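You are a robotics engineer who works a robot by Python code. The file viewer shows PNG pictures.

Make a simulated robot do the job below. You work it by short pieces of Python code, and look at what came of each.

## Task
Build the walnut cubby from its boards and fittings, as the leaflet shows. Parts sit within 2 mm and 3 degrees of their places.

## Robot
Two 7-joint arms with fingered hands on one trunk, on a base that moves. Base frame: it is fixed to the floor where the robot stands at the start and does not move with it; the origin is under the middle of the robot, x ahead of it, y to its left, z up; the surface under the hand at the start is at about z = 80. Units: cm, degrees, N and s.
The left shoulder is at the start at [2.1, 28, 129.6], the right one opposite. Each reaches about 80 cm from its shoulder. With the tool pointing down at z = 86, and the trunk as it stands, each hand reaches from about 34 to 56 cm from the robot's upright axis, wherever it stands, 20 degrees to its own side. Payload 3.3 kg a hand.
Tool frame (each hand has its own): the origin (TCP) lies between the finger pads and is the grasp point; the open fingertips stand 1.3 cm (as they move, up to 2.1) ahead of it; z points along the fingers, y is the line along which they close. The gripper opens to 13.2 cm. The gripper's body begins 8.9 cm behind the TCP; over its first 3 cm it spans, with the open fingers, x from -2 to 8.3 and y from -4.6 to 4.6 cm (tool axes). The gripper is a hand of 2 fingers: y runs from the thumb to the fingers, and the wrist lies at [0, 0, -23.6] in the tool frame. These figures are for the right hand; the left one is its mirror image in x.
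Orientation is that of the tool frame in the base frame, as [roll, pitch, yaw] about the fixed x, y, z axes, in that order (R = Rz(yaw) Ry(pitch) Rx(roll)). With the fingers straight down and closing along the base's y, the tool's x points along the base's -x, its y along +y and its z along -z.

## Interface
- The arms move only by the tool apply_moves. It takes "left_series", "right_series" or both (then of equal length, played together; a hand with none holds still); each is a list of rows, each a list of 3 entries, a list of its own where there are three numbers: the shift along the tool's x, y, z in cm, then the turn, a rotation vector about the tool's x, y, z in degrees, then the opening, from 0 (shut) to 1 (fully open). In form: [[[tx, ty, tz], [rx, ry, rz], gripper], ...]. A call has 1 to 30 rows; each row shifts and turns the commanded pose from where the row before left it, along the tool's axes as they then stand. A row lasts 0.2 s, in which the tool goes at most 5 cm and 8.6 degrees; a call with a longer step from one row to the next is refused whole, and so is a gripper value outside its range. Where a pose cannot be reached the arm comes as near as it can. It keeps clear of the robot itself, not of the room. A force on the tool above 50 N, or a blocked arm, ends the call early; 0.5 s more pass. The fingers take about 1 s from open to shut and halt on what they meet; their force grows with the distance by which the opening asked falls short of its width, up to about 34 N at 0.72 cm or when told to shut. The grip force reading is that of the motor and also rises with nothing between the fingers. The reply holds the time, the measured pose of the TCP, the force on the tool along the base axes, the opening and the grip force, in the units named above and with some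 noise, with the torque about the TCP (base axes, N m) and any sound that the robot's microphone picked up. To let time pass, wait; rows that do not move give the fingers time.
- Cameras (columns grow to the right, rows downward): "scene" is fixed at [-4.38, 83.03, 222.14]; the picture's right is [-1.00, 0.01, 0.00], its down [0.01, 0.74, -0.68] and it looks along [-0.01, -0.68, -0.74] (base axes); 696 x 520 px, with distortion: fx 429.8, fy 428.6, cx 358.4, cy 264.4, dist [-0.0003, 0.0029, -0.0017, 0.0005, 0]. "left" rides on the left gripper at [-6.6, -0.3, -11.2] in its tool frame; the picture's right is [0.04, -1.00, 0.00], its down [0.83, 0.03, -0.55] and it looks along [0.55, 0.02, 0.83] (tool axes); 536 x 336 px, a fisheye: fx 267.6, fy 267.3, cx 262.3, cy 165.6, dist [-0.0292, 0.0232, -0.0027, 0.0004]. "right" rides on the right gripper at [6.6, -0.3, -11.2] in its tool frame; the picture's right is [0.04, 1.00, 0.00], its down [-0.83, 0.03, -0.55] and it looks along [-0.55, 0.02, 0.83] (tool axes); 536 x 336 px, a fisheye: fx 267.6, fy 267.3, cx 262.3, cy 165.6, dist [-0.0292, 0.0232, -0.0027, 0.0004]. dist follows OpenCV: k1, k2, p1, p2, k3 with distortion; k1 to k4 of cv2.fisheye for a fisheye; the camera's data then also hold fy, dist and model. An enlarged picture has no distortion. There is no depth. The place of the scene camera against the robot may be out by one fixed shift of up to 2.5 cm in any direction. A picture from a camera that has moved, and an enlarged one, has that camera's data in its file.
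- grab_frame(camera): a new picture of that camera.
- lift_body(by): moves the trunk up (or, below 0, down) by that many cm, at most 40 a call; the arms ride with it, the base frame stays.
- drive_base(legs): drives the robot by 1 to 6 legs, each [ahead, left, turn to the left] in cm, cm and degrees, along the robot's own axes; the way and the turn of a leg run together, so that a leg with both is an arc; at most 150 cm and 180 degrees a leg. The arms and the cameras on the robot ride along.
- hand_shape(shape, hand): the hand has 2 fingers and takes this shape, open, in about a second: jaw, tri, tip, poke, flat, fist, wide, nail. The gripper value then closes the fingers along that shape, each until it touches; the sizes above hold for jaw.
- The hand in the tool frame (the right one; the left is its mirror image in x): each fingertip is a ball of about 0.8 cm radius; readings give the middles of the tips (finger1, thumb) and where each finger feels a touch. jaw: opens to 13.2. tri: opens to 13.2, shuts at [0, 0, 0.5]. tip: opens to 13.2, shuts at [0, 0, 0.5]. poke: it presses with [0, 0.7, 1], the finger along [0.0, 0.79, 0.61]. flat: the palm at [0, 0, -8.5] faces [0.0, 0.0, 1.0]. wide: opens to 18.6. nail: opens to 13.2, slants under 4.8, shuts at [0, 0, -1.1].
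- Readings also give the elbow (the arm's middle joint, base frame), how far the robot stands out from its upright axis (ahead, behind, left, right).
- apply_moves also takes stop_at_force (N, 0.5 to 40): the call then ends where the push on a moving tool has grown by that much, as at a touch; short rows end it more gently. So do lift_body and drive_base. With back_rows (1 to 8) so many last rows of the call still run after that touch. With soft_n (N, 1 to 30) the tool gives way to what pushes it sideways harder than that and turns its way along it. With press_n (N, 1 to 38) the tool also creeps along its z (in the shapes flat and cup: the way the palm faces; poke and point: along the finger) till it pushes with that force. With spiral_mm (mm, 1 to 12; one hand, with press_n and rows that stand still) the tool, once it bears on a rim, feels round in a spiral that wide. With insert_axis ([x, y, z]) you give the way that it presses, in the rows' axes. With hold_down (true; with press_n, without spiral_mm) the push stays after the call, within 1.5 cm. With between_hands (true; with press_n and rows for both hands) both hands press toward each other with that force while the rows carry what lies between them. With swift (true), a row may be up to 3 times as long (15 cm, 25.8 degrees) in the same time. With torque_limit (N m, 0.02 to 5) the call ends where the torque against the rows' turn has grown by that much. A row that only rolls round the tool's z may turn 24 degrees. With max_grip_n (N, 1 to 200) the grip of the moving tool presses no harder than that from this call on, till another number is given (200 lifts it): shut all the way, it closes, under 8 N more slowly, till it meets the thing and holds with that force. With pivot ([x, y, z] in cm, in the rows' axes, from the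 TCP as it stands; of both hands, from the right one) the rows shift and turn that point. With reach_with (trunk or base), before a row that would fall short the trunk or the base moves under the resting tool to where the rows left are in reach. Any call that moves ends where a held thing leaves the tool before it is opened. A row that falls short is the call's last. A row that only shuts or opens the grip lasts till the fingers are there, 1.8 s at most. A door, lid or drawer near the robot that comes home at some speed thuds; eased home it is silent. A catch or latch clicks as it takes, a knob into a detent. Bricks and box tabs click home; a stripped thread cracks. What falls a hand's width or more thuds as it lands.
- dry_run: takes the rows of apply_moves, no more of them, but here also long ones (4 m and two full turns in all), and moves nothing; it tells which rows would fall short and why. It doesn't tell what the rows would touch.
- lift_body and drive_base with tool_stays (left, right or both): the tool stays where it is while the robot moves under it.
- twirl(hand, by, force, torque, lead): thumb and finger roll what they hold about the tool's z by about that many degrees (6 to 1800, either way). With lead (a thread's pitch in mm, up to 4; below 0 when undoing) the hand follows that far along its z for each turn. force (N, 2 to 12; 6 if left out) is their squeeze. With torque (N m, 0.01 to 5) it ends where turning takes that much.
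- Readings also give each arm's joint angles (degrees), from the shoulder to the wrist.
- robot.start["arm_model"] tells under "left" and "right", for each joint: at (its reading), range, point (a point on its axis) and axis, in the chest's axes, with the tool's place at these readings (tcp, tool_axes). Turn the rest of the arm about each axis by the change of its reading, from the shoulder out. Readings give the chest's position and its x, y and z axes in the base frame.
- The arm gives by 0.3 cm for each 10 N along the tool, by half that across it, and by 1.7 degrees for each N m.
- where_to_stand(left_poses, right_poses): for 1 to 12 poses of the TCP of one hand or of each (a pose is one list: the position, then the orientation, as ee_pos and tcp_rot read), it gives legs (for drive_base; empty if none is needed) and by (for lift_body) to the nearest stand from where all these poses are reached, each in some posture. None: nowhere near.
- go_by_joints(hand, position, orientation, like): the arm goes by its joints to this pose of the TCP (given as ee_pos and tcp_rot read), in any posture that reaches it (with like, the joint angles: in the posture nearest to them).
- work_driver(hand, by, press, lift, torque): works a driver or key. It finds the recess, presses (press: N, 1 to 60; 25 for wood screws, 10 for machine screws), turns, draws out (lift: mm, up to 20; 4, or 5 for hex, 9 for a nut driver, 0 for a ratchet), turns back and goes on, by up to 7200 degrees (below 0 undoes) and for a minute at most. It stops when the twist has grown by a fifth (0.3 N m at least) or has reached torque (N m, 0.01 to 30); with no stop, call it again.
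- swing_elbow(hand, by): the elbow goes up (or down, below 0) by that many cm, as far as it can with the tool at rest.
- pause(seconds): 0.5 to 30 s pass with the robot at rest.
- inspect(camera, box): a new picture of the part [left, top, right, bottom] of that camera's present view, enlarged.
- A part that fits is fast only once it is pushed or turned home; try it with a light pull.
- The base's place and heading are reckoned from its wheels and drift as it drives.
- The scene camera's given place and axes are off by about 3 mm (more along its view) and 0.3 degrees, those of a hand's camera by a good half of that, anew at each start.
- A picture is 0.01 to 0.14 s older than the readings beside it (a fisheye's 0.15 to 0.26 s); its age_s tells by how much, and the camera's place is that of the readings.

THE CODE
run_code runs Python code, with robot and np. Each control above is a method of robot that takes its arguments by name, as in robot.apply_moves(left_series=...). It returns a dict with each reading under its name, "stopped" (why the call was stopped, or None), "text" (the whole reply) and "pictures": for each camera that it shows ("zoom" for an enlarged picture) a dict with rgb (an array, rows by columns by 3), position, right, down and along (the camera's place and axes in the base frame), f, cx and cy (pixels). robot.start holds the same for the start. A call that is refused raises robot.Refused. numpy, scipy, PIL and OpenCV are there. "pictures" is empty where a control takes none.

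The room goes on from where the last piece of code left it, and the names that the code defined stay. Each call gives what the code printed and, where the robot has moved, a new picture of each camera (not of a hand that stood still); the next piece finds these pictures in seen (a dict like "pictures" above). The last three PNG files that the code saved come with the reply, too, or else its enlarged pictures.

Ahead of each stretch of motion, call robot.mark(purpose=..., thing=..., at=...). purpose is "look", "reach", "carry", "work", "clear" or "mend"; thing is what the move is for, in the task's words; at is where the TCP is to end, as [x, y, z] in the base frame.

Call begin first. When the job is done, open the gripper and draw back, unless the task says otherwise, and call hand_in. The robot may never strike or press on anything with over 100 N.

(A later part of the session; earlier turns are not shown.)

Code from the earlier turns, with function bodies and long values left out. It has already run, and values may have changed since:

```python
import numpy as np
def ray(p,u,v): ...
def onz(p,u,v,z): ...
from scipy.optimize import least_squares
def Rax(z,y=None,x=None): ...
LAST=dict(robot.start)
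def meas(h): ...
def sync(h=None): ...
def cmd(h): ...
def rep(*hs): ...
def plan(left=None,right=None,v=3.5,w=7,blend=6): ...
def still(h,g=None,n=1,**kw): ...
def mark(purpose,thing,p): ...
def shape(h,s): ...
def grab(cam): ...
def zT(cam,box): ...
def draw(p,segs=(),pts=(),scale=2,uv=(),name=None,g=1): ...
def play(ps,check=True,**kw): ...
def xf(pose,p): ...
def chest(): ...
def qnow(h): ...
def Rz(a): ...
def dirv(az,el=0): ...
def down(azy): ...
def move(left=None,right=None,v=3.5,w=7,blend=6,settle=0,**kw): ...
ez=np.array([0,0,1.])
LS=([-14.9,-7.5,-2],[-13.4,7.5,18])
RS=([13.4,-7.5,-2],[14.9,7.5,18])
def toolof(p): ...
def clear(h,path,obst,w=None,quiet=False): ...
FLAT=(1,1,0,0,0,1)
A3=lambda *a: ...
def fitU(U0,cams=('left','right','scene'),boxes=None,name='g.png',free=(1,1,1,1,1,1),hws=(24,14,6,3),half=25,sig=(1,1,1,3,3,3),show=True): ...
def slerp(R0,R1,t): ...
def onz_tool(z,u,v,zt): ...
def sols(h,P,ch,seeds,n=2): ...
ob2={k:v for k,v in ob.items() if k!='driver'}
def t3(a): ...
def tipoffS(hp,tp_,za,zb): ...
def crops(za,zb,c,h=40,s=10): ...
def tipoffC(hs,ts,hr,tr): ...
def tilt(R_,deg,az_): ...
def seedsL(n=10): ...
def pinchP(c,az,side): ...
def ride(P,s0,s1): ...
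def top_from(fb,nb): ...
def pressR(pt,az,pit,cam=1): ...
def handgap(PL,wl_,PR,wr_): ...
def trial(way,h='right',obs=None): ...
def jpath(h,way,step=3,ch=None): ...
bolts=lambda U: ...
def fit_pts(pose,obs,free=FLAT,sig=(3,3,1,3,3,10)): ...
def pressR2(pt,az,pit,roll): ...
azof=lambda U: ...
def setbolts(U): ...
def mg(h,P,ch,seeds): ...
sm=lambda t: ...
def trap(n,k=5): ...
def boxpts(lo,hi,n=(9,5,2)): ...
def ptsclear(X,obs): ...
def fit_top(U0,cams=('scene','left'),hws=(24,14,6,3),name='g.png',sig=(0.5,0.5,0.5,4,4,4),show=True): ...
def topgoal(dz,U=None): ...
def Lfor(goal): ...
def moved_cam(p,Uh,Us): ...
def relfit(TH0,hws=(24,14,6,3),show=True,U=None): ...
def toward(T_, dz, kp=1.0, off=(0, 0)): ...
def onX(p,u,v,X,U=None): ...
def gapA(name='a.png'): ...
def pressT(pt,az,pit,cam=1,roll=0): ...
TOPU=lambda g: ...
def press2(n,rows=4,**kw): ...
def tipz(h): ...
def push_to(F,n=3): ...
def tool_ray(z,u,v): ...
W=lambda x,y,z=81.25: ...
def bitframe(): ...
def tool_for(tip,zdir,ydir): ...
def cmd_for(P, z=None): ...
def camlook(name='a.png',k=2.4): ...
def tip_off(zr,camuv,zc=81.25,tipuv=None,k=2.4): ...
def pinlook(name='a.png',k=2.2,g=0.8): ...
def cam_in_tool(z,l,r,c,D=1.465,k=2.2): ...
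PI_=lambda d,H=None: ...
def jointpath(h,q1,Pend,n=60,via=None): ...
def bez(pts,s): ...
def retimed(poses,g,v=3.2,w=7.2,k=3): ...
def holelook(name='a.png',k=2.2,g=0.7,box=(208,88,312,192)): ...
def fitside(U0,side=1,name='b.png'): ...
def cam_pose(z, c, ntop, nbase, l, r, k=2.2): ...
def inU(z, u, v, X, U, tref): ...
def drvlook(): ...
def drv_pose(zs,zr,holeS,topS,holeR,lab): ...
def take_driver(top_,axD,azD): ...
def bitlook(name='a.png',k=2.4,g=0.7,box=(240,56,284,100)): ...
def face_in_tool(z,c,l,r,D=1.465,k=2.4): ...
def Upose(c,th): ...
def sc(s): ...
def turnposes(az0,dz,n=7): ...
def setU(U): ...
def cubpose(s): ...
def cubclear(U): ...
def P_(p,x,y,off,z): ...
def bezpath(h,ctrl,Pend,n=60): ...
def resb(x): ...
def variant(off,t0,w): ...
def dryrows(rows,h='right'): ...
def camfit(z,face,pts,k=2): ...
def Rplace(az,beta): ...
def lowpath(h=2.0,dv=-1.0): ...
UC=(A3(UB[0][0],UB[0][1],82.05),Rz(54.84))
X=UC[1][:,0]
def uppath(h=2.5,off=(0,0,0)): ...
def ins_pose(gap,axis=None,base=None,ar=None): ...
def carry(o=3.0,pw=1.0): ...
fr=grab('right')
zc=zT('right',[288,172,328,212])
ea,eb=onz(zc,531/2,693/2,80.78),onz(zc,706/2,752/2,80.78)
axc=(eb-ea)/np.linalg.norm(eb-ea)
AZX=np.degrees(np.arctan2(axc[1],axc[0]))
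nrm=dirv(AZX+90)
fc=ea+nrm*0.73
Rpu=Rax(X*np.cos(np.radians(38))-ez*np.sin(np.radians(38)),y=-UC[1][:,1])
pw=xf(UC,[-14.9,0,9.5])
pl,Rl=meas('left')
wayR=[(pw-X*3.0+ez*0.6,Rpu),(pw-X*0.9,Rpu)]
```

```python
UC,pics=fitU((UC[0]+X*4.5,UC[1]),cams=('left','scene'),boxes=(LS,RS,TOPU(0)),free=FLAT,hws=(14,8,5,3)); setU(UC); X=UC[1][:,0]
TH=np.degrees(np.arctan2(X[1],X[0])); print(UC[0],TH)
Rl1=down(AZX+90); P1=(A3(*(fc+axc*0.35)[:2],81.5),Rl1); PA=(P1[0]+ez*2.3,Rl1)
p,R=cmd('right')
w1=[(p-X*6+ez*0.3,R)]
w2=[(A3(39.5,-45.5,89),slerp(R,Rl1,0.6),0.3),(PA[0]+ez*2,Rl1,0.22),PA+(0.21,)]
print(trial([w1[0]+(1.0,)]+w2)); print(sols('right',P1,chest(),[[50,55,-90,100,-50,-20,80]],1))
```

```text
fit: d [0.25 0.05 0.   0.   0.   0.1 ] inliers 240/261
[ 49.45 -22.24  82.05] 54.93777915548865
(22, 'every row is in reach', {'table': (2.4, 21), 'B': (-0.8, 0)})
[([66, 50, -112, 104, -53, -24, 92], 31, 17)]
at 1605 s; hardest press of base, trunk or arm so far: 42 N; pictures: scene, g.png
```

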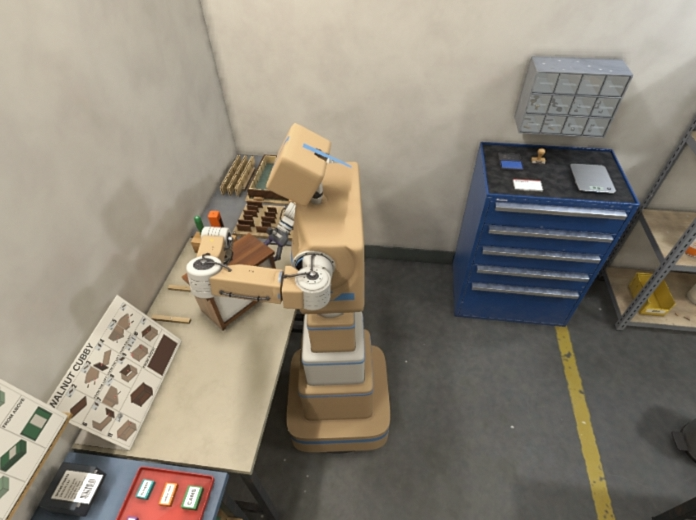

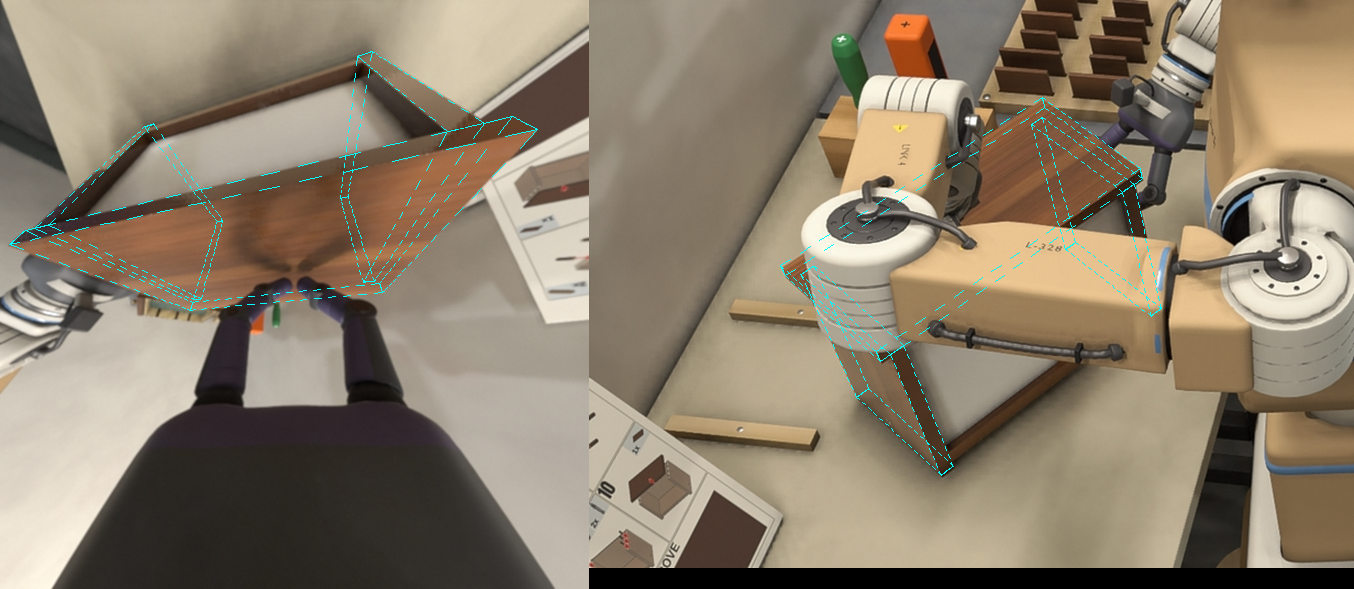

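```python
P1=(A3(*(fc+axc*0.5)[:2],81.5),Rl1); PA=(P1[0]+ez*2.0,Rl1)
w2=[(A3(39.5,-45.5,89),slerp(R,Rl1,0.6),0.3),(PA[0]+ez*2,Rl1,0.22),PA+(0.21,)]
mark('mend','cam lock',P1[0]); r=move(right=w1,v=2.5); r=shape('right','tip'); sync('right')
print(trial(w2)); r=move(right=w2,v=2.6,blend=3,settle=3); rep('right')
z=holelook(box=(218,88,302,172))
```

```text
>> hardest press of base, trunk or arm so far: 42 N
>> hardest press of base, trunk or arm so far: 42 N
(17, 'every row is in reach', {'table': (2.1, 16)})
>> hardest press of base, trunk or arm so far: 42 N
R p [ 41.35 -45.8   83.57] z [-0.001, -0.001, -1.0] y [0.571, 0.821, -0.002] | lag [-0.06 -0.17  0.07] [-0.1  0.1 -0.5] | F [-0.3 -0.2  0.1] M [-0.    0.01 -0.01] open 2.72 grip 0.1 q [ 48  54 -81 108 -71 -30  90]
t 1611.8 stand [  9.68 -17.07   8.98 133.1 ] stopped None
at 1612 s; hardest press of base, trunk or arm so far: 42 N; pictures: scene, right, a.png
```

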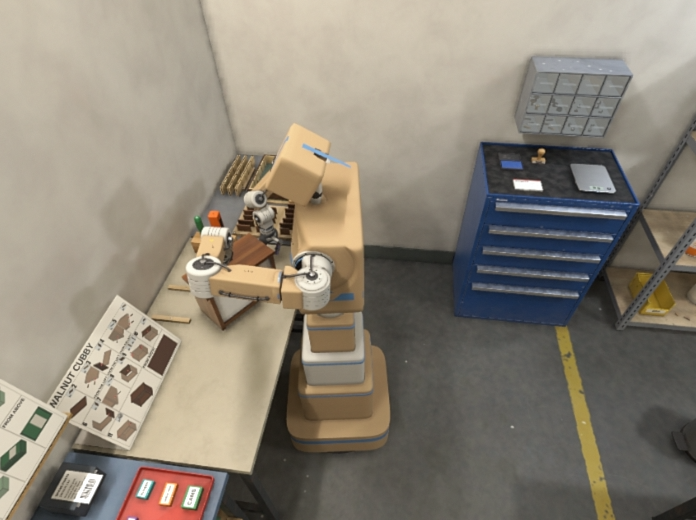

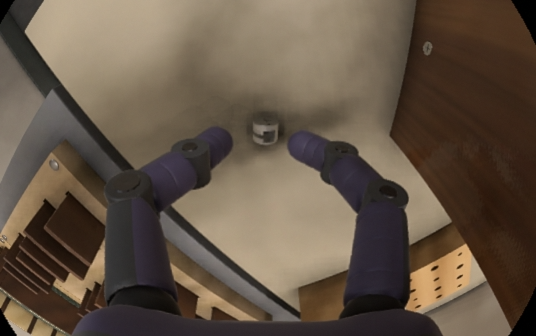

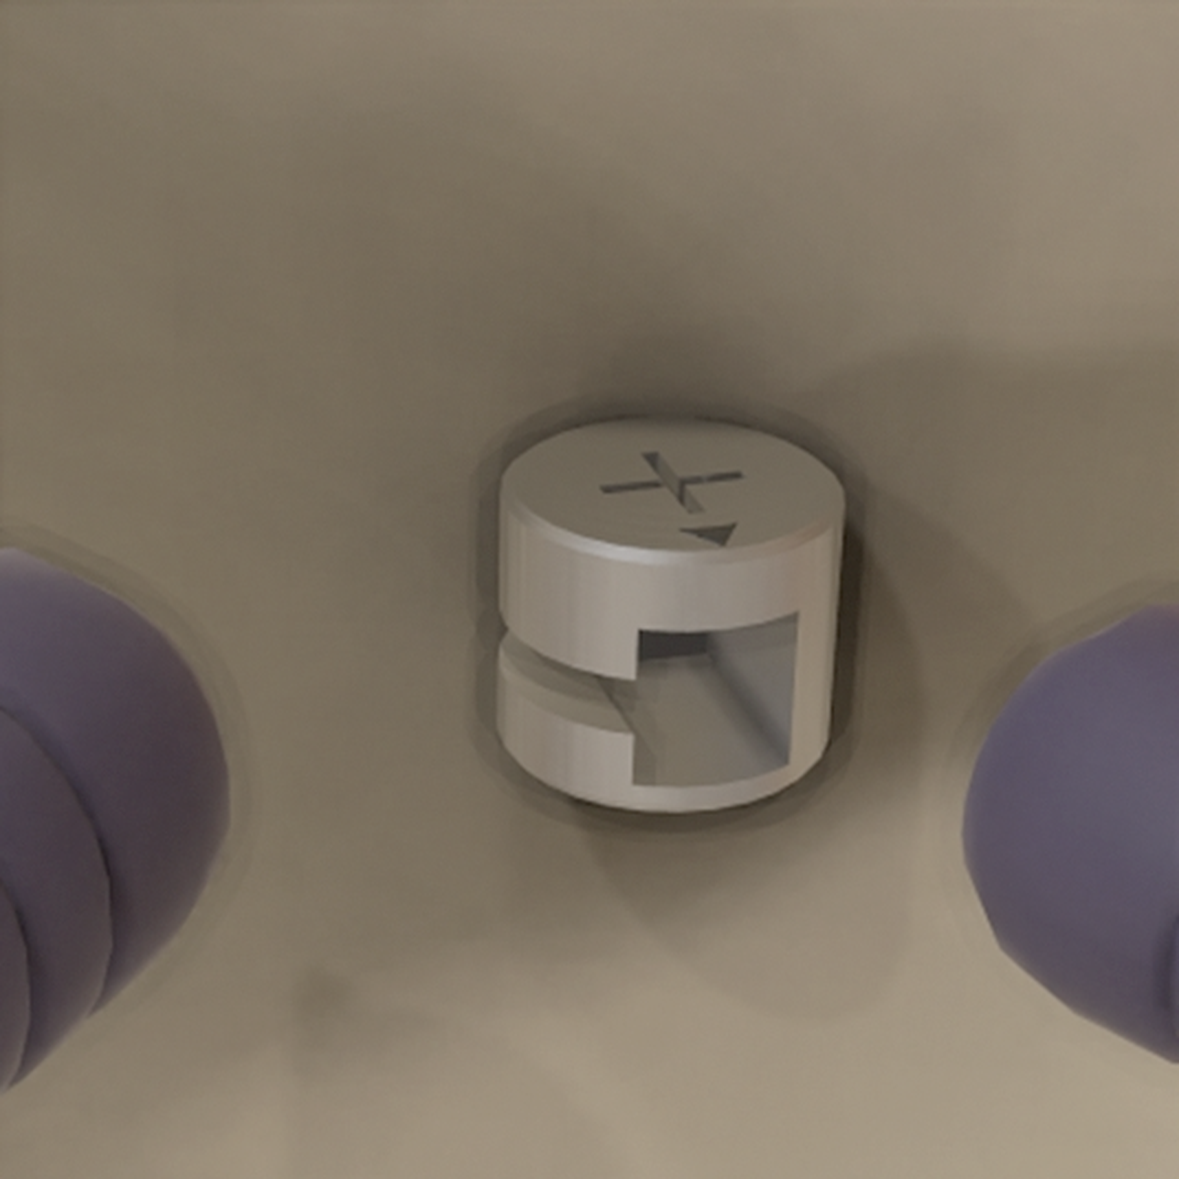

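```python
ct=cam_in_tool(z,(501,487),(846,493),(672,483)); T_=toolof(z); print(ct,xf(T_,ct),T_[0])
def arrow_roll(z,c,a,xpl,k=2.2):
    T_=toolof(z); P=[]
    for uv in(c,a):
        o,d=ray(z,uv[0]/k,uv[1]/k); o=T_[1].T@(o-T_[0]); d=T_[1].T@d; P.append(o+d*(xpl-o[0])/d[0])
    v=P[1]-P[0]; return np.degrees(np.arctan2(v[1],-v[2])),v
print(arrow_roll(z,(672,483),(726,546),ct[0]))
e=onz_tool(z,829/2.2,735/2.2,ct[2])-onz_tool(z,845/2.2,500/2.2,ct[2]); print(e,np.degrees(np.arctan2(e[1],-e[0])))
p,R=cmd('right'); d=R@A3(ct[0]-0.5,ct[1]-0.32,0); d[2]=81.5-meas('right')[0][2]; print(d)
r=move(right=[(p+A3(d[0],d[1],d[2]*0.45),R),(p+d,R)],v=0.45,blend=0.6,settle=3,stop_at_force=2.0); rep('right'); print(LAST['right_fingertips'],LAST.get('right_touch'))
z=holelook(box=(218,98,302,182))
```

```text
[0.29 0.22 2.76] [ 41.27 -45.37  80.84] [ 41.38 -45.71  83.6 ]
(np.float64(19.36117938381441), array([ 0.  ,  0.21, -0.6 ]))
[-1.12  0.01  0.  ] 0.5250015741971565
[ 0.11 -0.2  -2.07]
>> hardest press of base, trunk or arm so far: 42 N
R p [ 41.5  -46.14  81.59] z [-0.001, -0.001, -1.0] y [0.571, 0.821, -0.002] | lag [-0.03 -0.31  0.16] [-0.1  0.1 -0.5] | F [-1.5 -0.1  0. ] M [-0.02  0.01  0.02] open 2.72 grip 0.2 q [ 46  53 -82 103 -67 -31  85]
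t 1614.0 stand [  9.68 -17.07   8.98 133.1 ] stopped None
[[0.08, 2.19, 0.48], [-0.04, -2.24, 0.5]] None
at 1614 s; hardest press of base, trunk or arm so far: 42 N; pictures: scene, right, a.png
```

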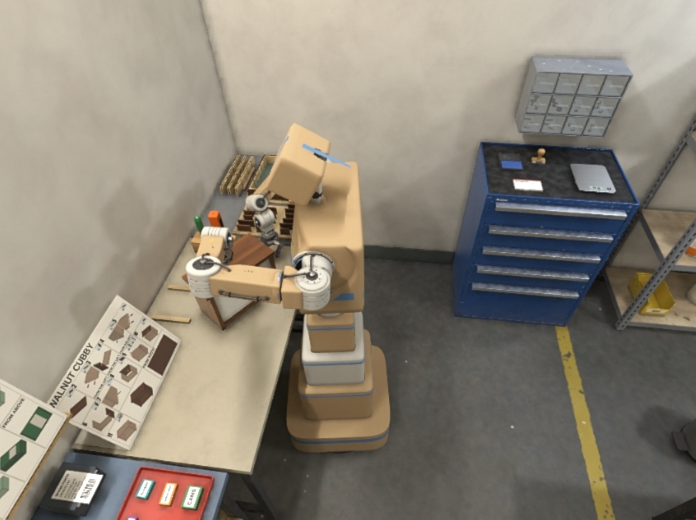

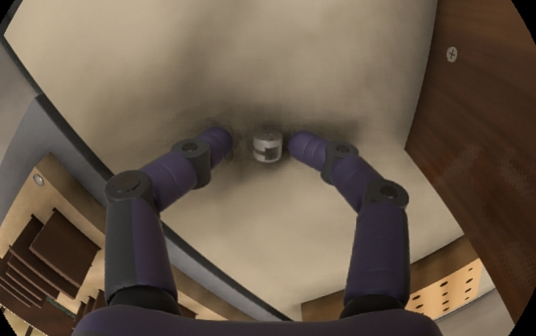

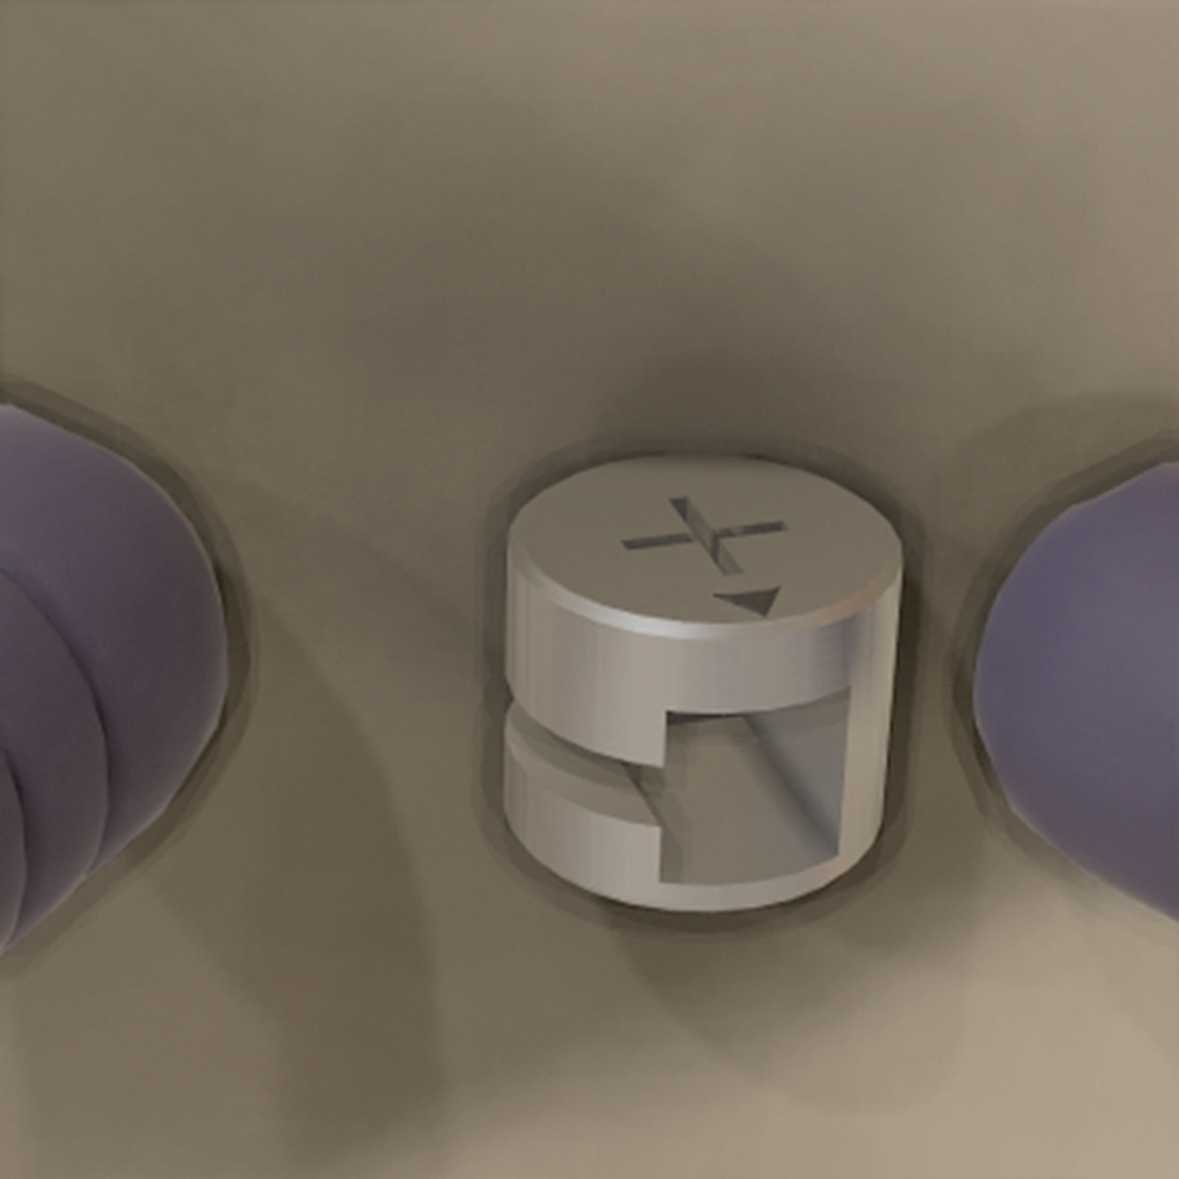

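```python
ct=cam_in_tool(z,(508,545),(902,551),(705,536)); print(ct)
Rt=down(TH+90); CFt=A3(ct[0],0.08,0.75); Pt=(xf(UC,[-15.35,-1,19.5+0.73])-Rt@CFt,Rt); print(Pt[0],sols('right',Pt,chest(),[[100,20,-110,110,-60,10,20]],1))
p,R=cmd('right')
way=[(p+ez*3,R),(p+ez*14-X*0.3,slerp(R,Rt,0.35)),(A3(*(Pt[0]-X*5)[:2],106),slerp(R,Rt,0.8)),(Pt[0]+ez*2.0-X*0.5,Rt),(Pt[0]+ez*0.9,Rt)]
print(trial(way)); ps=plan(right=way,v=3.2,blend=4)['right']; clear('right',ps,ob2,w=1); print(len(ps),handgap(cmd('left')+(0,),0.3,Pt+(0,),3))
r=still('right',0,2,max_grip_n=4); rep('right'); print(LAST['right_fingertips'],LAST.get('right_touch'))
z=holelook(box=(218,98,302,182))
```

```text
[0.43 0.3  0.69]
[ 41.77 -35.07 103.03] [([110, 33, -115, 131, -69, 3, 49], 13, 11)]
(16, 'every row is in reach', {'table': (1.2, 0), 'top': (1.0, 15)})
right {'table': (1.1, 0, [0.0, 1.3, 0.5]), 'B': (2.5, 15, [0.0, 1.3, 0.5]), 'panel': (5.8, 15, [0.0, 2.6, -1.5]), 'top': (1.0, 15, [0.0, 1.3, 0.5])}
16 13.2
>> hardest press of base, trunk or arm so far: 42 N
R p [ 41.5  -46.14  81.6 ] z [-0.001, -0.001, -1.0] y [0.571, 0.821, -0.002] | lag [-0.03 -0.31  0.17] [-0.1  0.1 -0.5] | F [ 0.3 -1.2  0.3] M [-0.01  0.05  0.02] open 0.79 grip 4.0 q [ 46  53 -82 103 -67 -31  86]
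t 1615.5 stand [  9.68 -17.07   8.98 133.1 ] stopped None
[[-0.01, 1.41, 0.45], [-0.03, -1.13, 0.5]] [[-0.05, 0.96, 0.67], [0.09, -0.5, 0.68]]
at 1615 s; hardest press of base, trunk or arm so far: 42 N; pictures: scene, right, a.png
```

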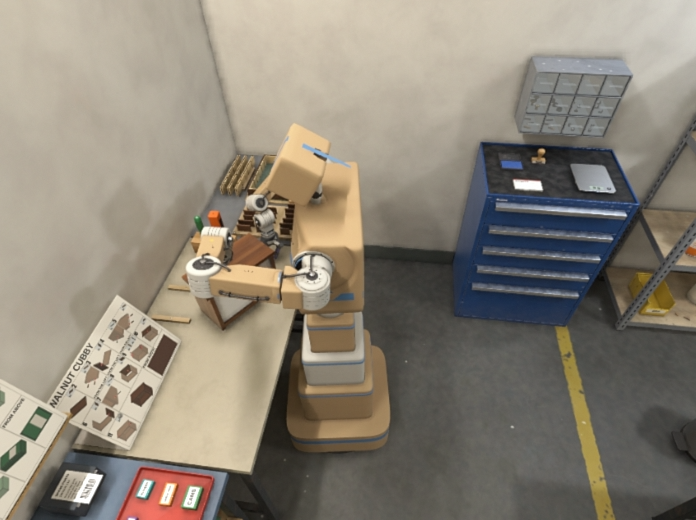

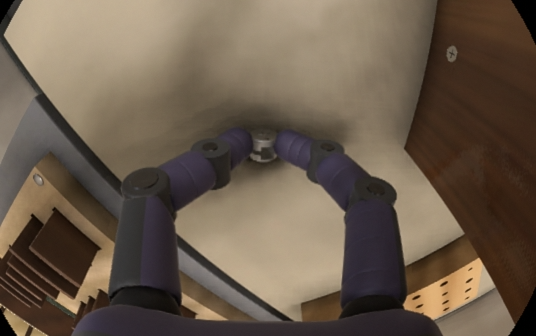

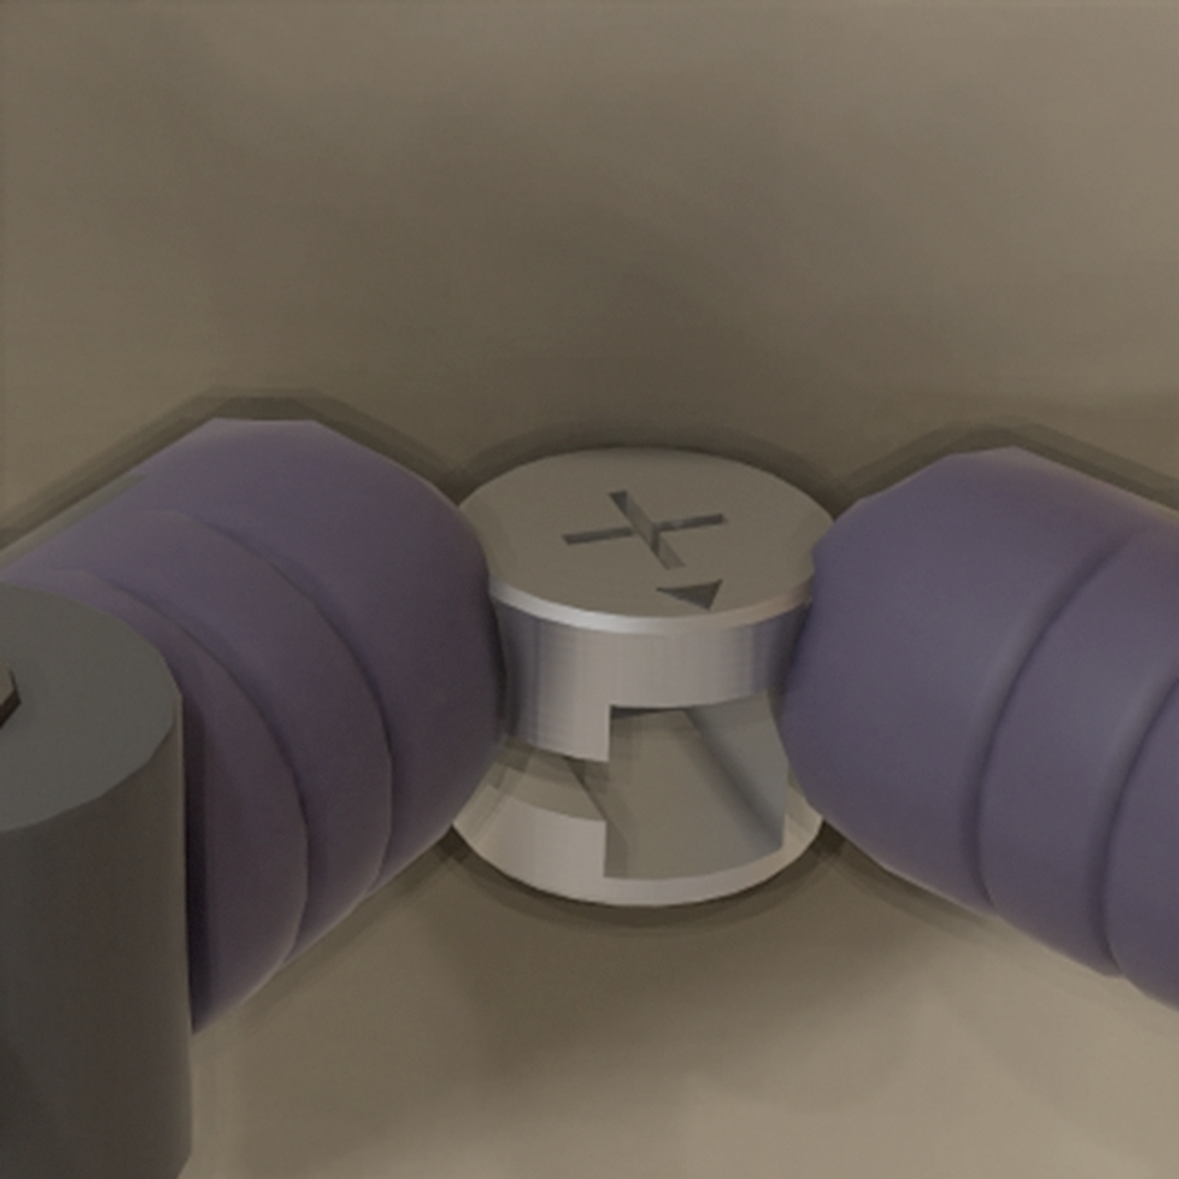

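```python
Rt=Rax(-ez+dirv(TH+90)*np.tan(np.radians(7)),x=-X); CFt=A3(0.44,0.1,0.8); Pt=(xf(UC,[-15.3,-1,19.5+0.73])-Rt@CFt,Rt)
print((Rt@A3(0,np.sin(np.radians(20)),-np.cos(np.radians(20)))).round(2))
p,R=cmd('right')
way=[(p+ez*3,R),(p+ez*14-X*0.3,slerp(R,Rt,0.35)),(A3(*(Pt[0]-X*5)[:2],106),slerp(R,Rt,0.8)),(Pt[0]+ez*2.0-X*0.5,Rt),(Pt[0]+ez*1.0,Rt)]
mark('carry','cam lock',Pt[0]); r=move(right=way,v=3.2,blend=4,settle=2); rep('right'); print(LAST['right_fingertips'],LAST.get('right_touch'))
z=holelook(box=(208,78,312,182))
```

```text
[-0.18  0.13  0.97]
>> hardest press of base, trunk or arm so far: 42 N
R p [ 41.77 -35.15 104.19] z [-0.095, 0.074, -0.993] y [-0.807, 0.578, 0.12] | lag [-0.13 -0.06  0.13] [ 0.2 -0.3 -0.6] | F [ 0.1 -0.7 -0.1] M [ 0.03 -0.03 -0.01] open 0.72 grip 4.6 q [ 110   40 -112  128  -69   11   42]
t 1619.3 stand [  9.68 -17.07   8.98 133.1 ] stopped None
[[-0.01, 1.41, 0.45], [-0.03, -1.13, 0.5]] [[-0.03, 0.9, 0.73], [-0.01, -0.47, 0.71]]
at 1619 s; hardest press of base, trunk or arm so far: 42 N; pictures: scene, right, a.png
```

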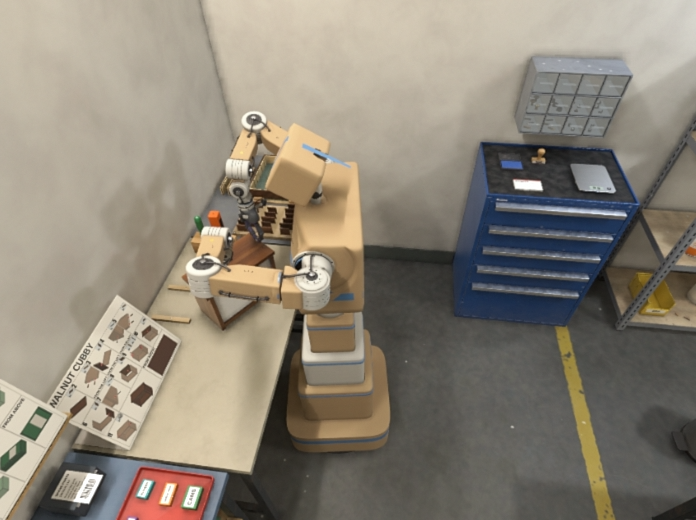

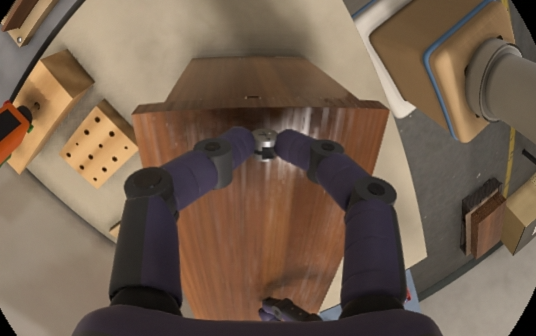

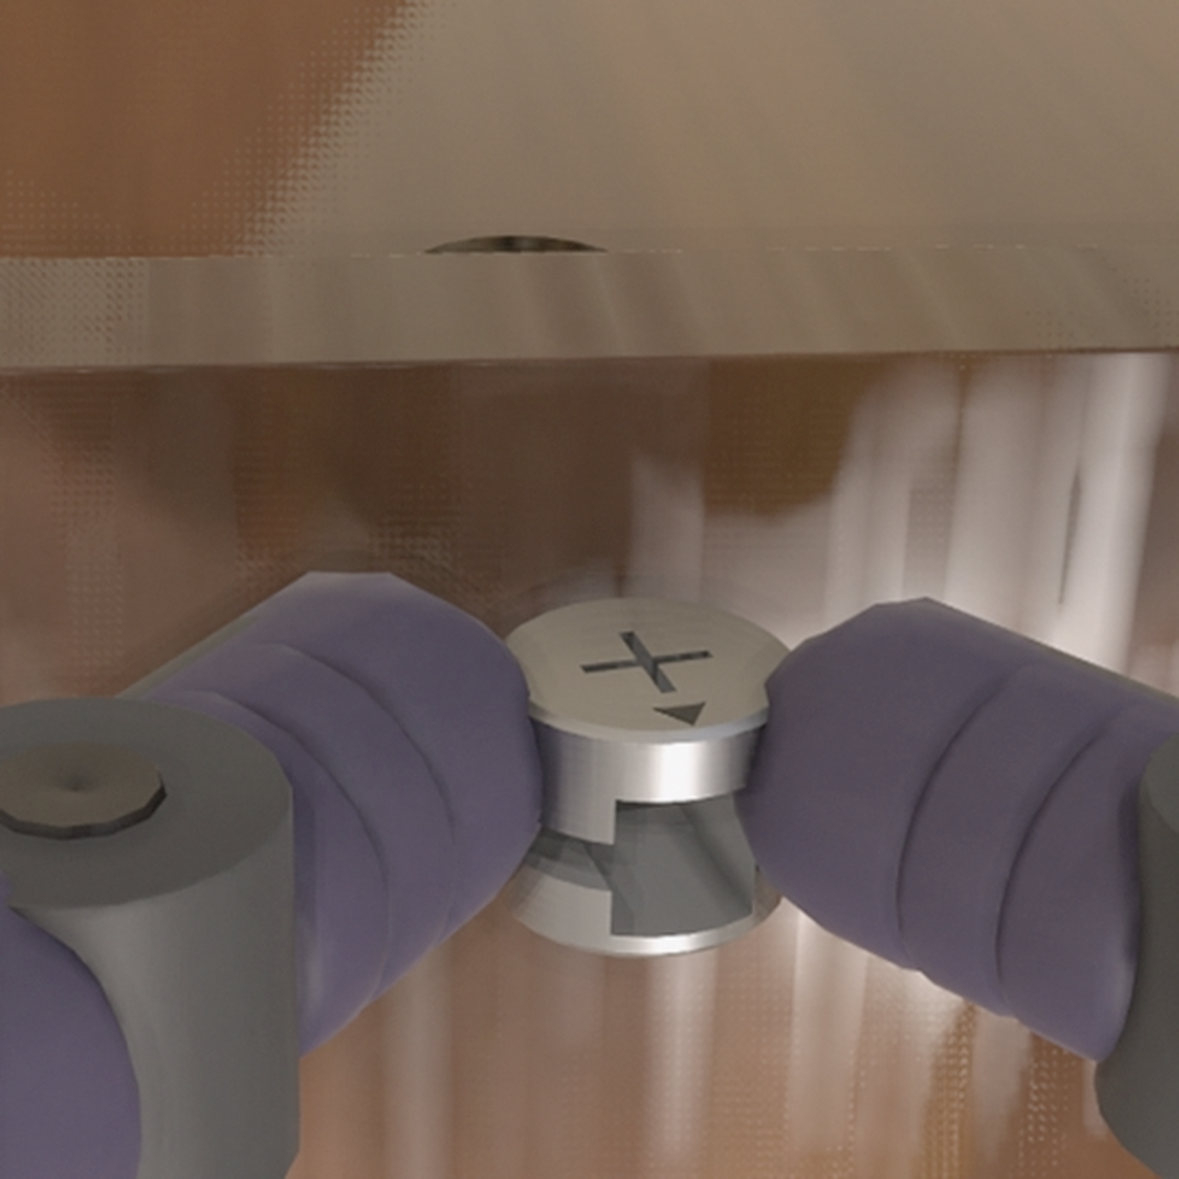

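```python
T_=toolof(z); e1,e2=onz(z,0,372/2.2,101.55),onz(z,1179/2.2,352/2.2,101.55); de=(e2-e1)/np.linalg.norm(e2-e1); Xn=np.cross(de,ez)
fct=onz_tool(z,646/2.2,661/2.2,0.8); fw=xf(T_,fct); print(fct,fw,'edge dist',(fw-e1)@Xn,'Xn az',np.degrees(np.arctan2(Xn[1],Xn[0])),'Y',((fw-UC[0])@UC[1]))
p,R=cmd('right'); d=Xn*(0.7-(fw-e1)@Xn); print(d)
r=move(right=[(p+d-ez*0.5,R),(p+d-ez*1.5,R)],v=0.35,blend=0.4,stop_at_force=1.5); rep('right'); print(LAST['right_fingertips'],LAST.get('right_touch'))
z=holelook(box=(208,78,312,182))
```

```text
[0.41 0.14 0.8 ] [ 41.34 -35.25 103.48] edge dist 0.719585788537077 Xn az 54.977857261367504 Y [-15.31  -0.83  21.43]
[-0.01 -0.02  0.  ]
>> hardest press of base, trunk or arm so far: 42 N
>> stopped in row 6 (right hand): the force on the tool changed by as much as was asked; the commanded pose now lies on the row's line, as far along as the tool got
R p [ 41.92 -35.24 103.24] z [-0.095, 0.07, -0.993] y [-0.809, 0.575, 0.118] | lag [0. 0. 0.] [0. 0. 0.] | F [ 0.  -0.8  1.2] M [0.01 0.01 0.02] open 0.73 grip 4.3 q [ 108   39 -112  128  -69    9   41]
t 1621.0 stand [  9.68 -17.07   8.98 133.04] stopped stopped in row 6 (right hand): the force on the tool changed by as much as was asked; the commanded pose now lies on the row's line, as far along as the tool got
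[[-0.01, 1.41, 0.45], [-0.03, -1.13, 0.5]] [[-0.05, 0.88, 0.7], [0.02, -0.56, 0.79]]
at 1621 s; hardest press of base, trunk or arm so far: 42 N; pictures: scene, right, a.png
```

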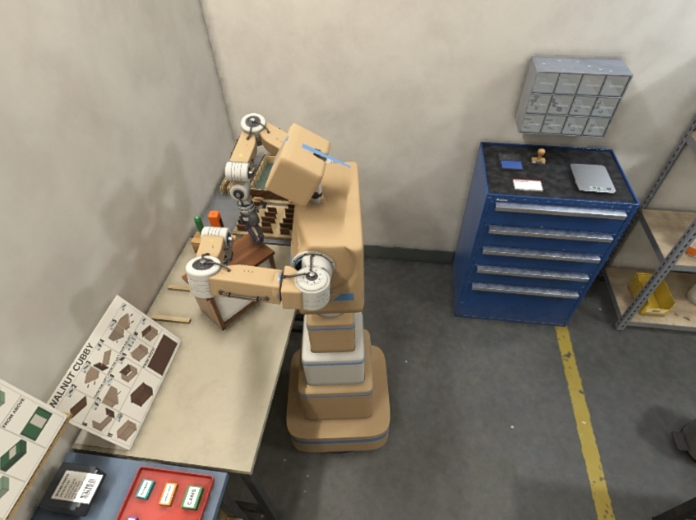

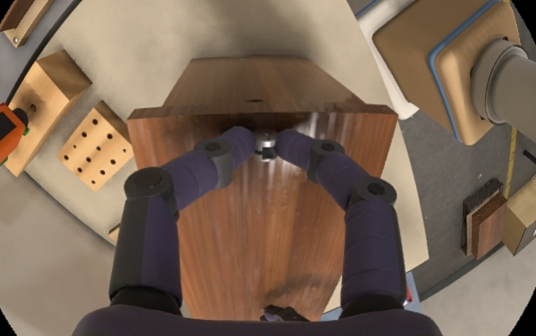

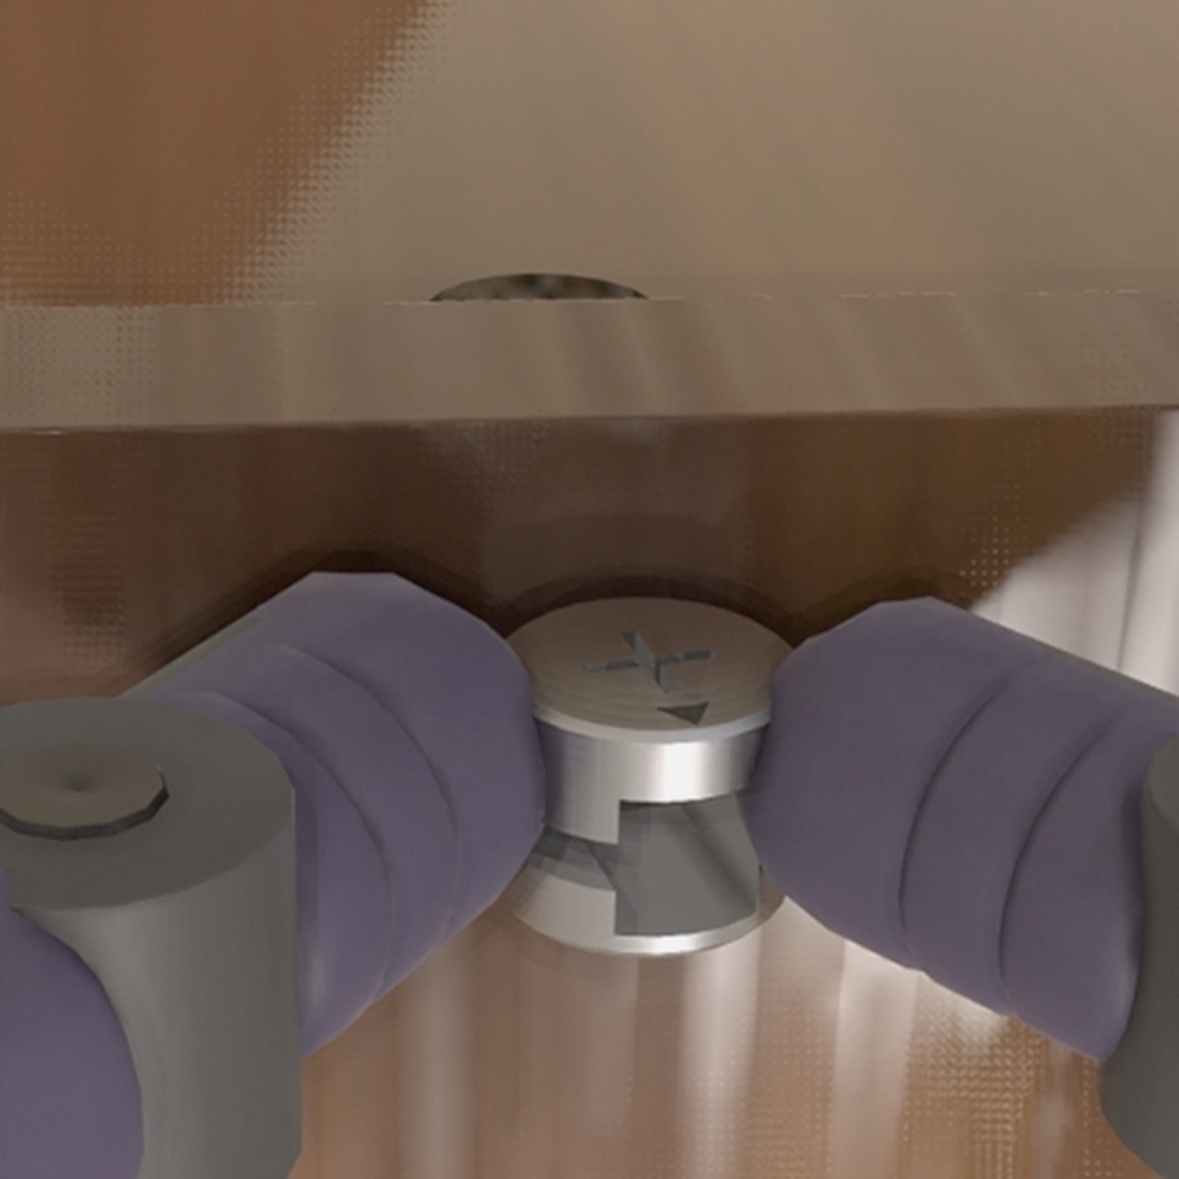

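```python
p,R=cmd('right'); r=play({'right':[(p,R,0.11),(p,R,0.15),(p,R,0.19),(p,R,0.19),(p,R,0.19)]},check=False); rep('right'); print(LAST['right_fingertips'],LAST.get('right_touch'))
z=holelook(box=(208,78,312,182))
```

```text
>> hardest press of base, trunk or arm so far: 42 N
R p [ 41.92 -35.05 103.33] z [-0.094, 0.069, -0.993] y [-0.81, 0.575, 0.117] | lag [-0.    0.19  0.09] [-0.1 -0.1 -0. ] | F [ 0.7 -0.2  2.3] M [-0.08 -0.1  -0.03] open 2.63 grip 0.1 q [ 108   39 -112  128  -69    9   42]
t 1623.1 stand [  9.68 -17.07   8.98 133.05] stopped None
[[0.07, 2.04, 0.64], [-0.02, -2.31, 0.53]] [None, [0.15, -2.43, 1.47]]
at 1623 s; hardest press of base, trunk or arm so far: 42 N; pictures: scene, right, a.png
```

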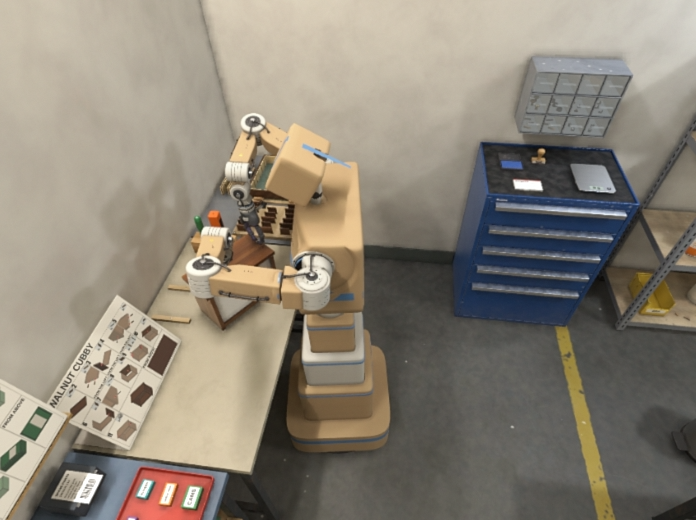

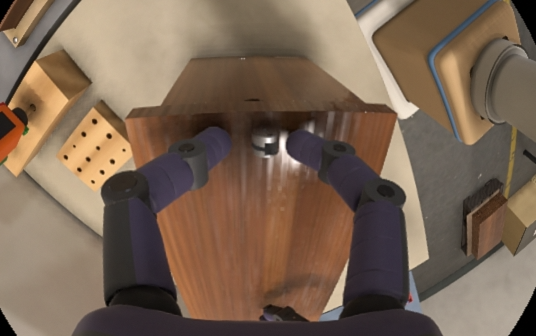

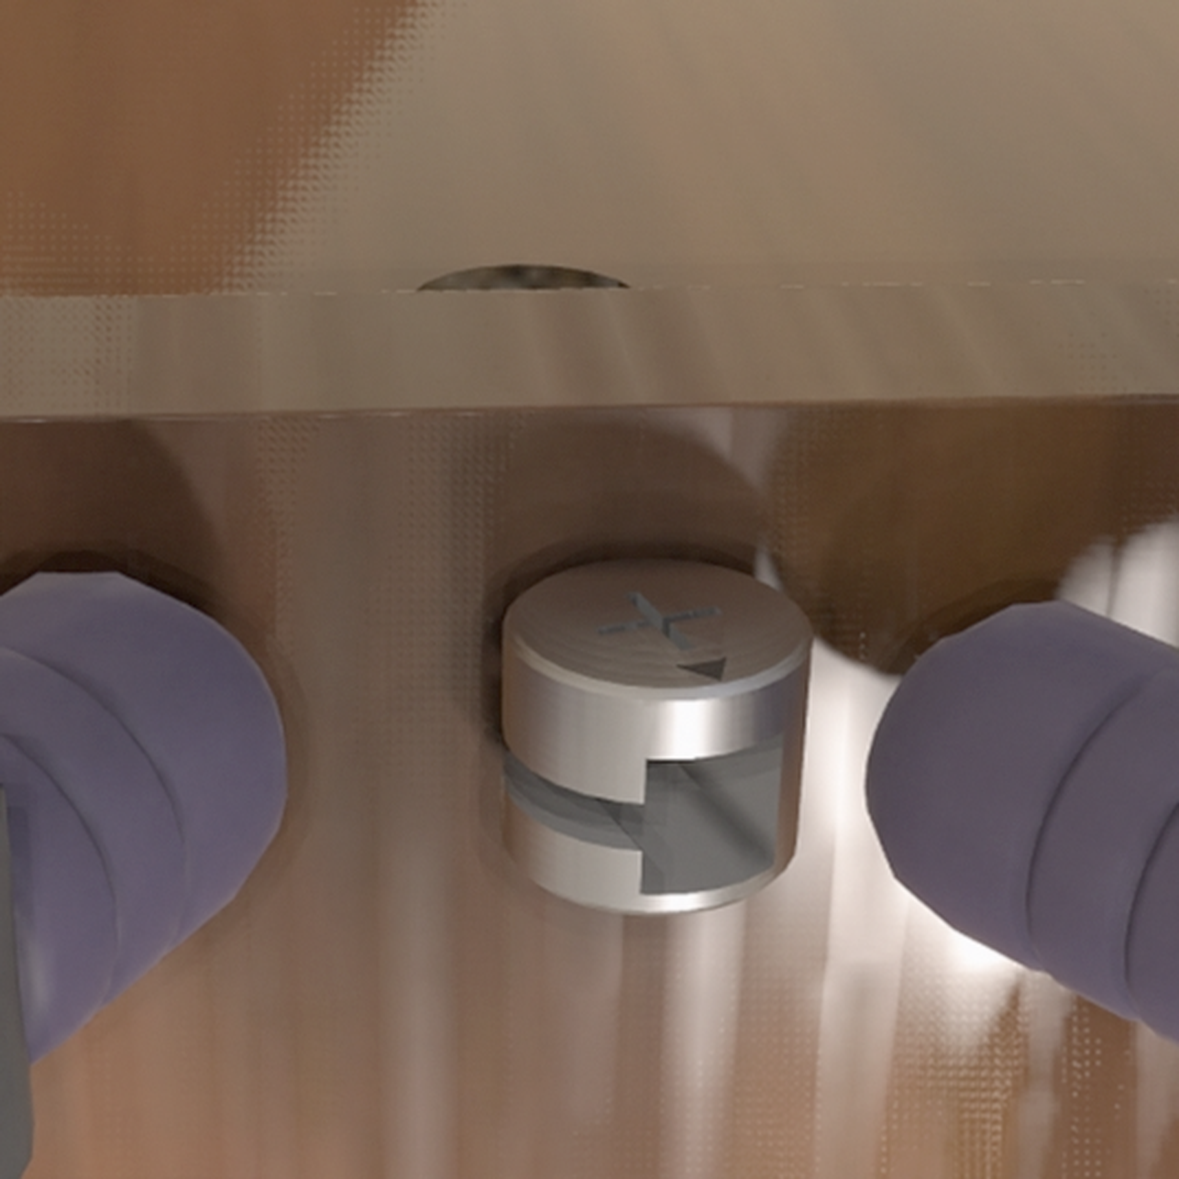

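```python
T_=toolof(z); ct=cam_in_tool(z,(504,625),(811,633),(659,621)); fw=xf(T_,ct); fw2=onz(z,659/2.2,621/2.2,101.55+0.725); print(ct,fw,fw2,(fw2-UC[0])@UC[1])
e=onz(z,797/2.2,845/2.2,102.27)-onz(z,810/2.2,640/2.2,102.27); AZX=np.degrees(np.arctan2(e[1],e[0])); print('axis az',AZX,arrow_roll(z,(659,621),(722,678),ct[0]))
e1=onz(z,600/2.2,408/2.2,101.55); print('edge X',((e1-UC[0])@UC[1])[0])
FW=fw2; Rh=Rax(X*np.cos(np.radians(3))-ez*np.sin(np.radians(3)),x=ez)
Ph=(FW+ez*0.1-Rh[:,2]*0.6,Rh); Pa=(Ph[0]-X*2.2+ez*0.25,Rh)
s_=sols('right',Pa,chest(),[[-22,65,-57,101,43,42,135]],2); print(s_)
HB=xf(UC,[-14.9,-1,15.6]); print(sols('right',(HB-X*1.5,Rax(X,x=ez)@Rz(18)),chest(),[[-22,65,-57,101,43,42,150]],2))
q0=qnow('right'); q1=np.array(s_[0][0],float); Pn=cmd('right')
want=[(0.3,A3(44,-44,106),A3(0.1,0.25,-1)),(0.55,A3(41.5,-47,105),A3(0.3,0.55,-0.7)),(0.8,A3(38.5,-43,103.5),A3(0.52,0.8,-0.25))]
sol=least_squares(resb,np.r_[(q0+(q1-q0)/3)[:6],(q0+(q1-q0)*2/3)[:6]]).x
ctrl=[q0,np.r_[sol[:6],q0[6]+(q1[6]-q0[6])/3],np.r_[sol[6:],q0[6]+(q1[6]-q0[6])*2/3],q1]
jp=bezpath('right',ctrl,Pa)
for x in jp[::6]: print(x[0].round(1),x[1][:,2].round(2),x[2].round())
```

```text
[0.53 0.19 0.99] [ 41.28 -35.39 102.39] [ 41.3  -35.33 102.27] [-15.4   -0.85  20.22]
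axis az 55.5329834411087 (np.float64(26.388132382723384), array([ 0.  ,  0.28, -0.56]))
edge X -16.18898452288184
[([15, 76, -102, 116, 55, 28, 131], 28, 13)]
[([-32, 53, -27, 104, 11, 40, 136], 34, 16)]
[ 41.9 -35.2 103.2] [-0.1   0.07 -0.99] [ 108.   39. -112.  128.  -69.    9.   42.]
[ 45.6 -37.9 105.9] [ 0.04  0.25 -0.97] [102.  58. -97. 130. -73.   5.  51.]
[ 46.2 -42.  106.3] [ 0.13  0.35 -0.93] [ 93.  74. -88. 132. -71.   5.  59.]
[ 44.9 -45.1 105.6] [ 0.17  0.43 -0.89] [ 83.  88. -83. 132. -63.   6.  68.]
[ 42.9 -46.5 104.8] [ 0.2   0.52 -0.83] [ 73.  98. -82. 133. -51.   9.  77.]
[ 41.4 -46.6 104.3] [ 0.23  0.61 -0.76] [ 61. 104. -84. 132. -35.  14.  86.]
[ 40.6 -46.  104.2] [ 0.28  0.7  -0.66] [ 50. 107. -87. 130. -17.  18.  95.]
[ 40.2 -45.  104.1] [ 0.35  0.77 -0.54] [ 39. 106. -91. 128.   2.  23. 104.]
[ 40.1 -43.7 103.9] [ 0.42  0.82 -0.4 ] [ 29. 100. -96. 125.  21.  26. 113.]
[ 39.8 -41.5 103.3] [ 0.49  0.84 -0.24] [  21.   91. -100.  121.   39.   28.  122.]
[ 39.7 -37.6 102.7] [ 0.57  0.82 -0.05] [  15.   76. -102.  116.   55.   28.  131.]
at 1623 s; hardest press of base, trunk or arm so far: 42 N; pictures: none, as the robot has not moved
```

```python
camb={'cam':((FW,Rz(AZX)),([0,-.75,-.75],[1.15,.75,.75]))}
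path=[Pn,(Pn[0]+ez*1.0,Pn[1]),(Pn[0]+ez*2.0,Pn[1])]+[(x[0]+(ez*2.0-X*1.2*min(1,i/6))*max(0,1-i/25),x[1]) for i,x in enumerate(jp) if i>0]
rr=retimed(path,(0.19,0.2),w=7.2); c=clear('right',rr,dict(ob2,**camb)); print([clear('right',[x],dict(camb,top=ob2['top']),quiet=True)['cam'][0] for x in rr]); print([clear('right',[x],{'top':ob2['top']},quiet=True)['top'][0] for x in rr])
print(len(rr),dryrows(rr),min(handgap(cmd('left')+(0,),0.3,x,2.6) for x in rr))
```

```text
right {'B': (2.6, 0, [0.0, -2.1, 0.5]), 'panel': (5.7, 0, [0.0, 2.1, 0.5]), 'top': (1.1, 0, [0.0, -2.1, 0.5]), 'cam': (0.5, 0, [0.0, 2.1, 0.5])}
[0.5, 1.5, 2.2, 2.9, 3.8, 4.6, 5.4, 6.2, 6.8, 7.4, 7.9, 8.2, 8.5, 8.8, 8.9, 9.0, 9.0, 9.0, 8.9, 8.8, 8.6, 8.4, 7.9, 7.2, 6.3, 5.4, 4.3, 3.0, 2.2, 1.8]
[1.1, 2.4, 3.1, 3.7, 4.1, 4.4, 4.6, 5.0, 5.3, 5.3, 5.4, 5.5, 5.7, 5.9, 6.1, 6.4, 6.7, 6.8, 6.8, 6.8, 6.7, 6.5, 6.3, 5.9, 5.3, 4.6, 3.7, 2.5, 1.6, 1.2]
30 every row is in reach 13.5
at 1623 s; hardest press of base, trunk or arm so far: 42 N; pictures: scene
```

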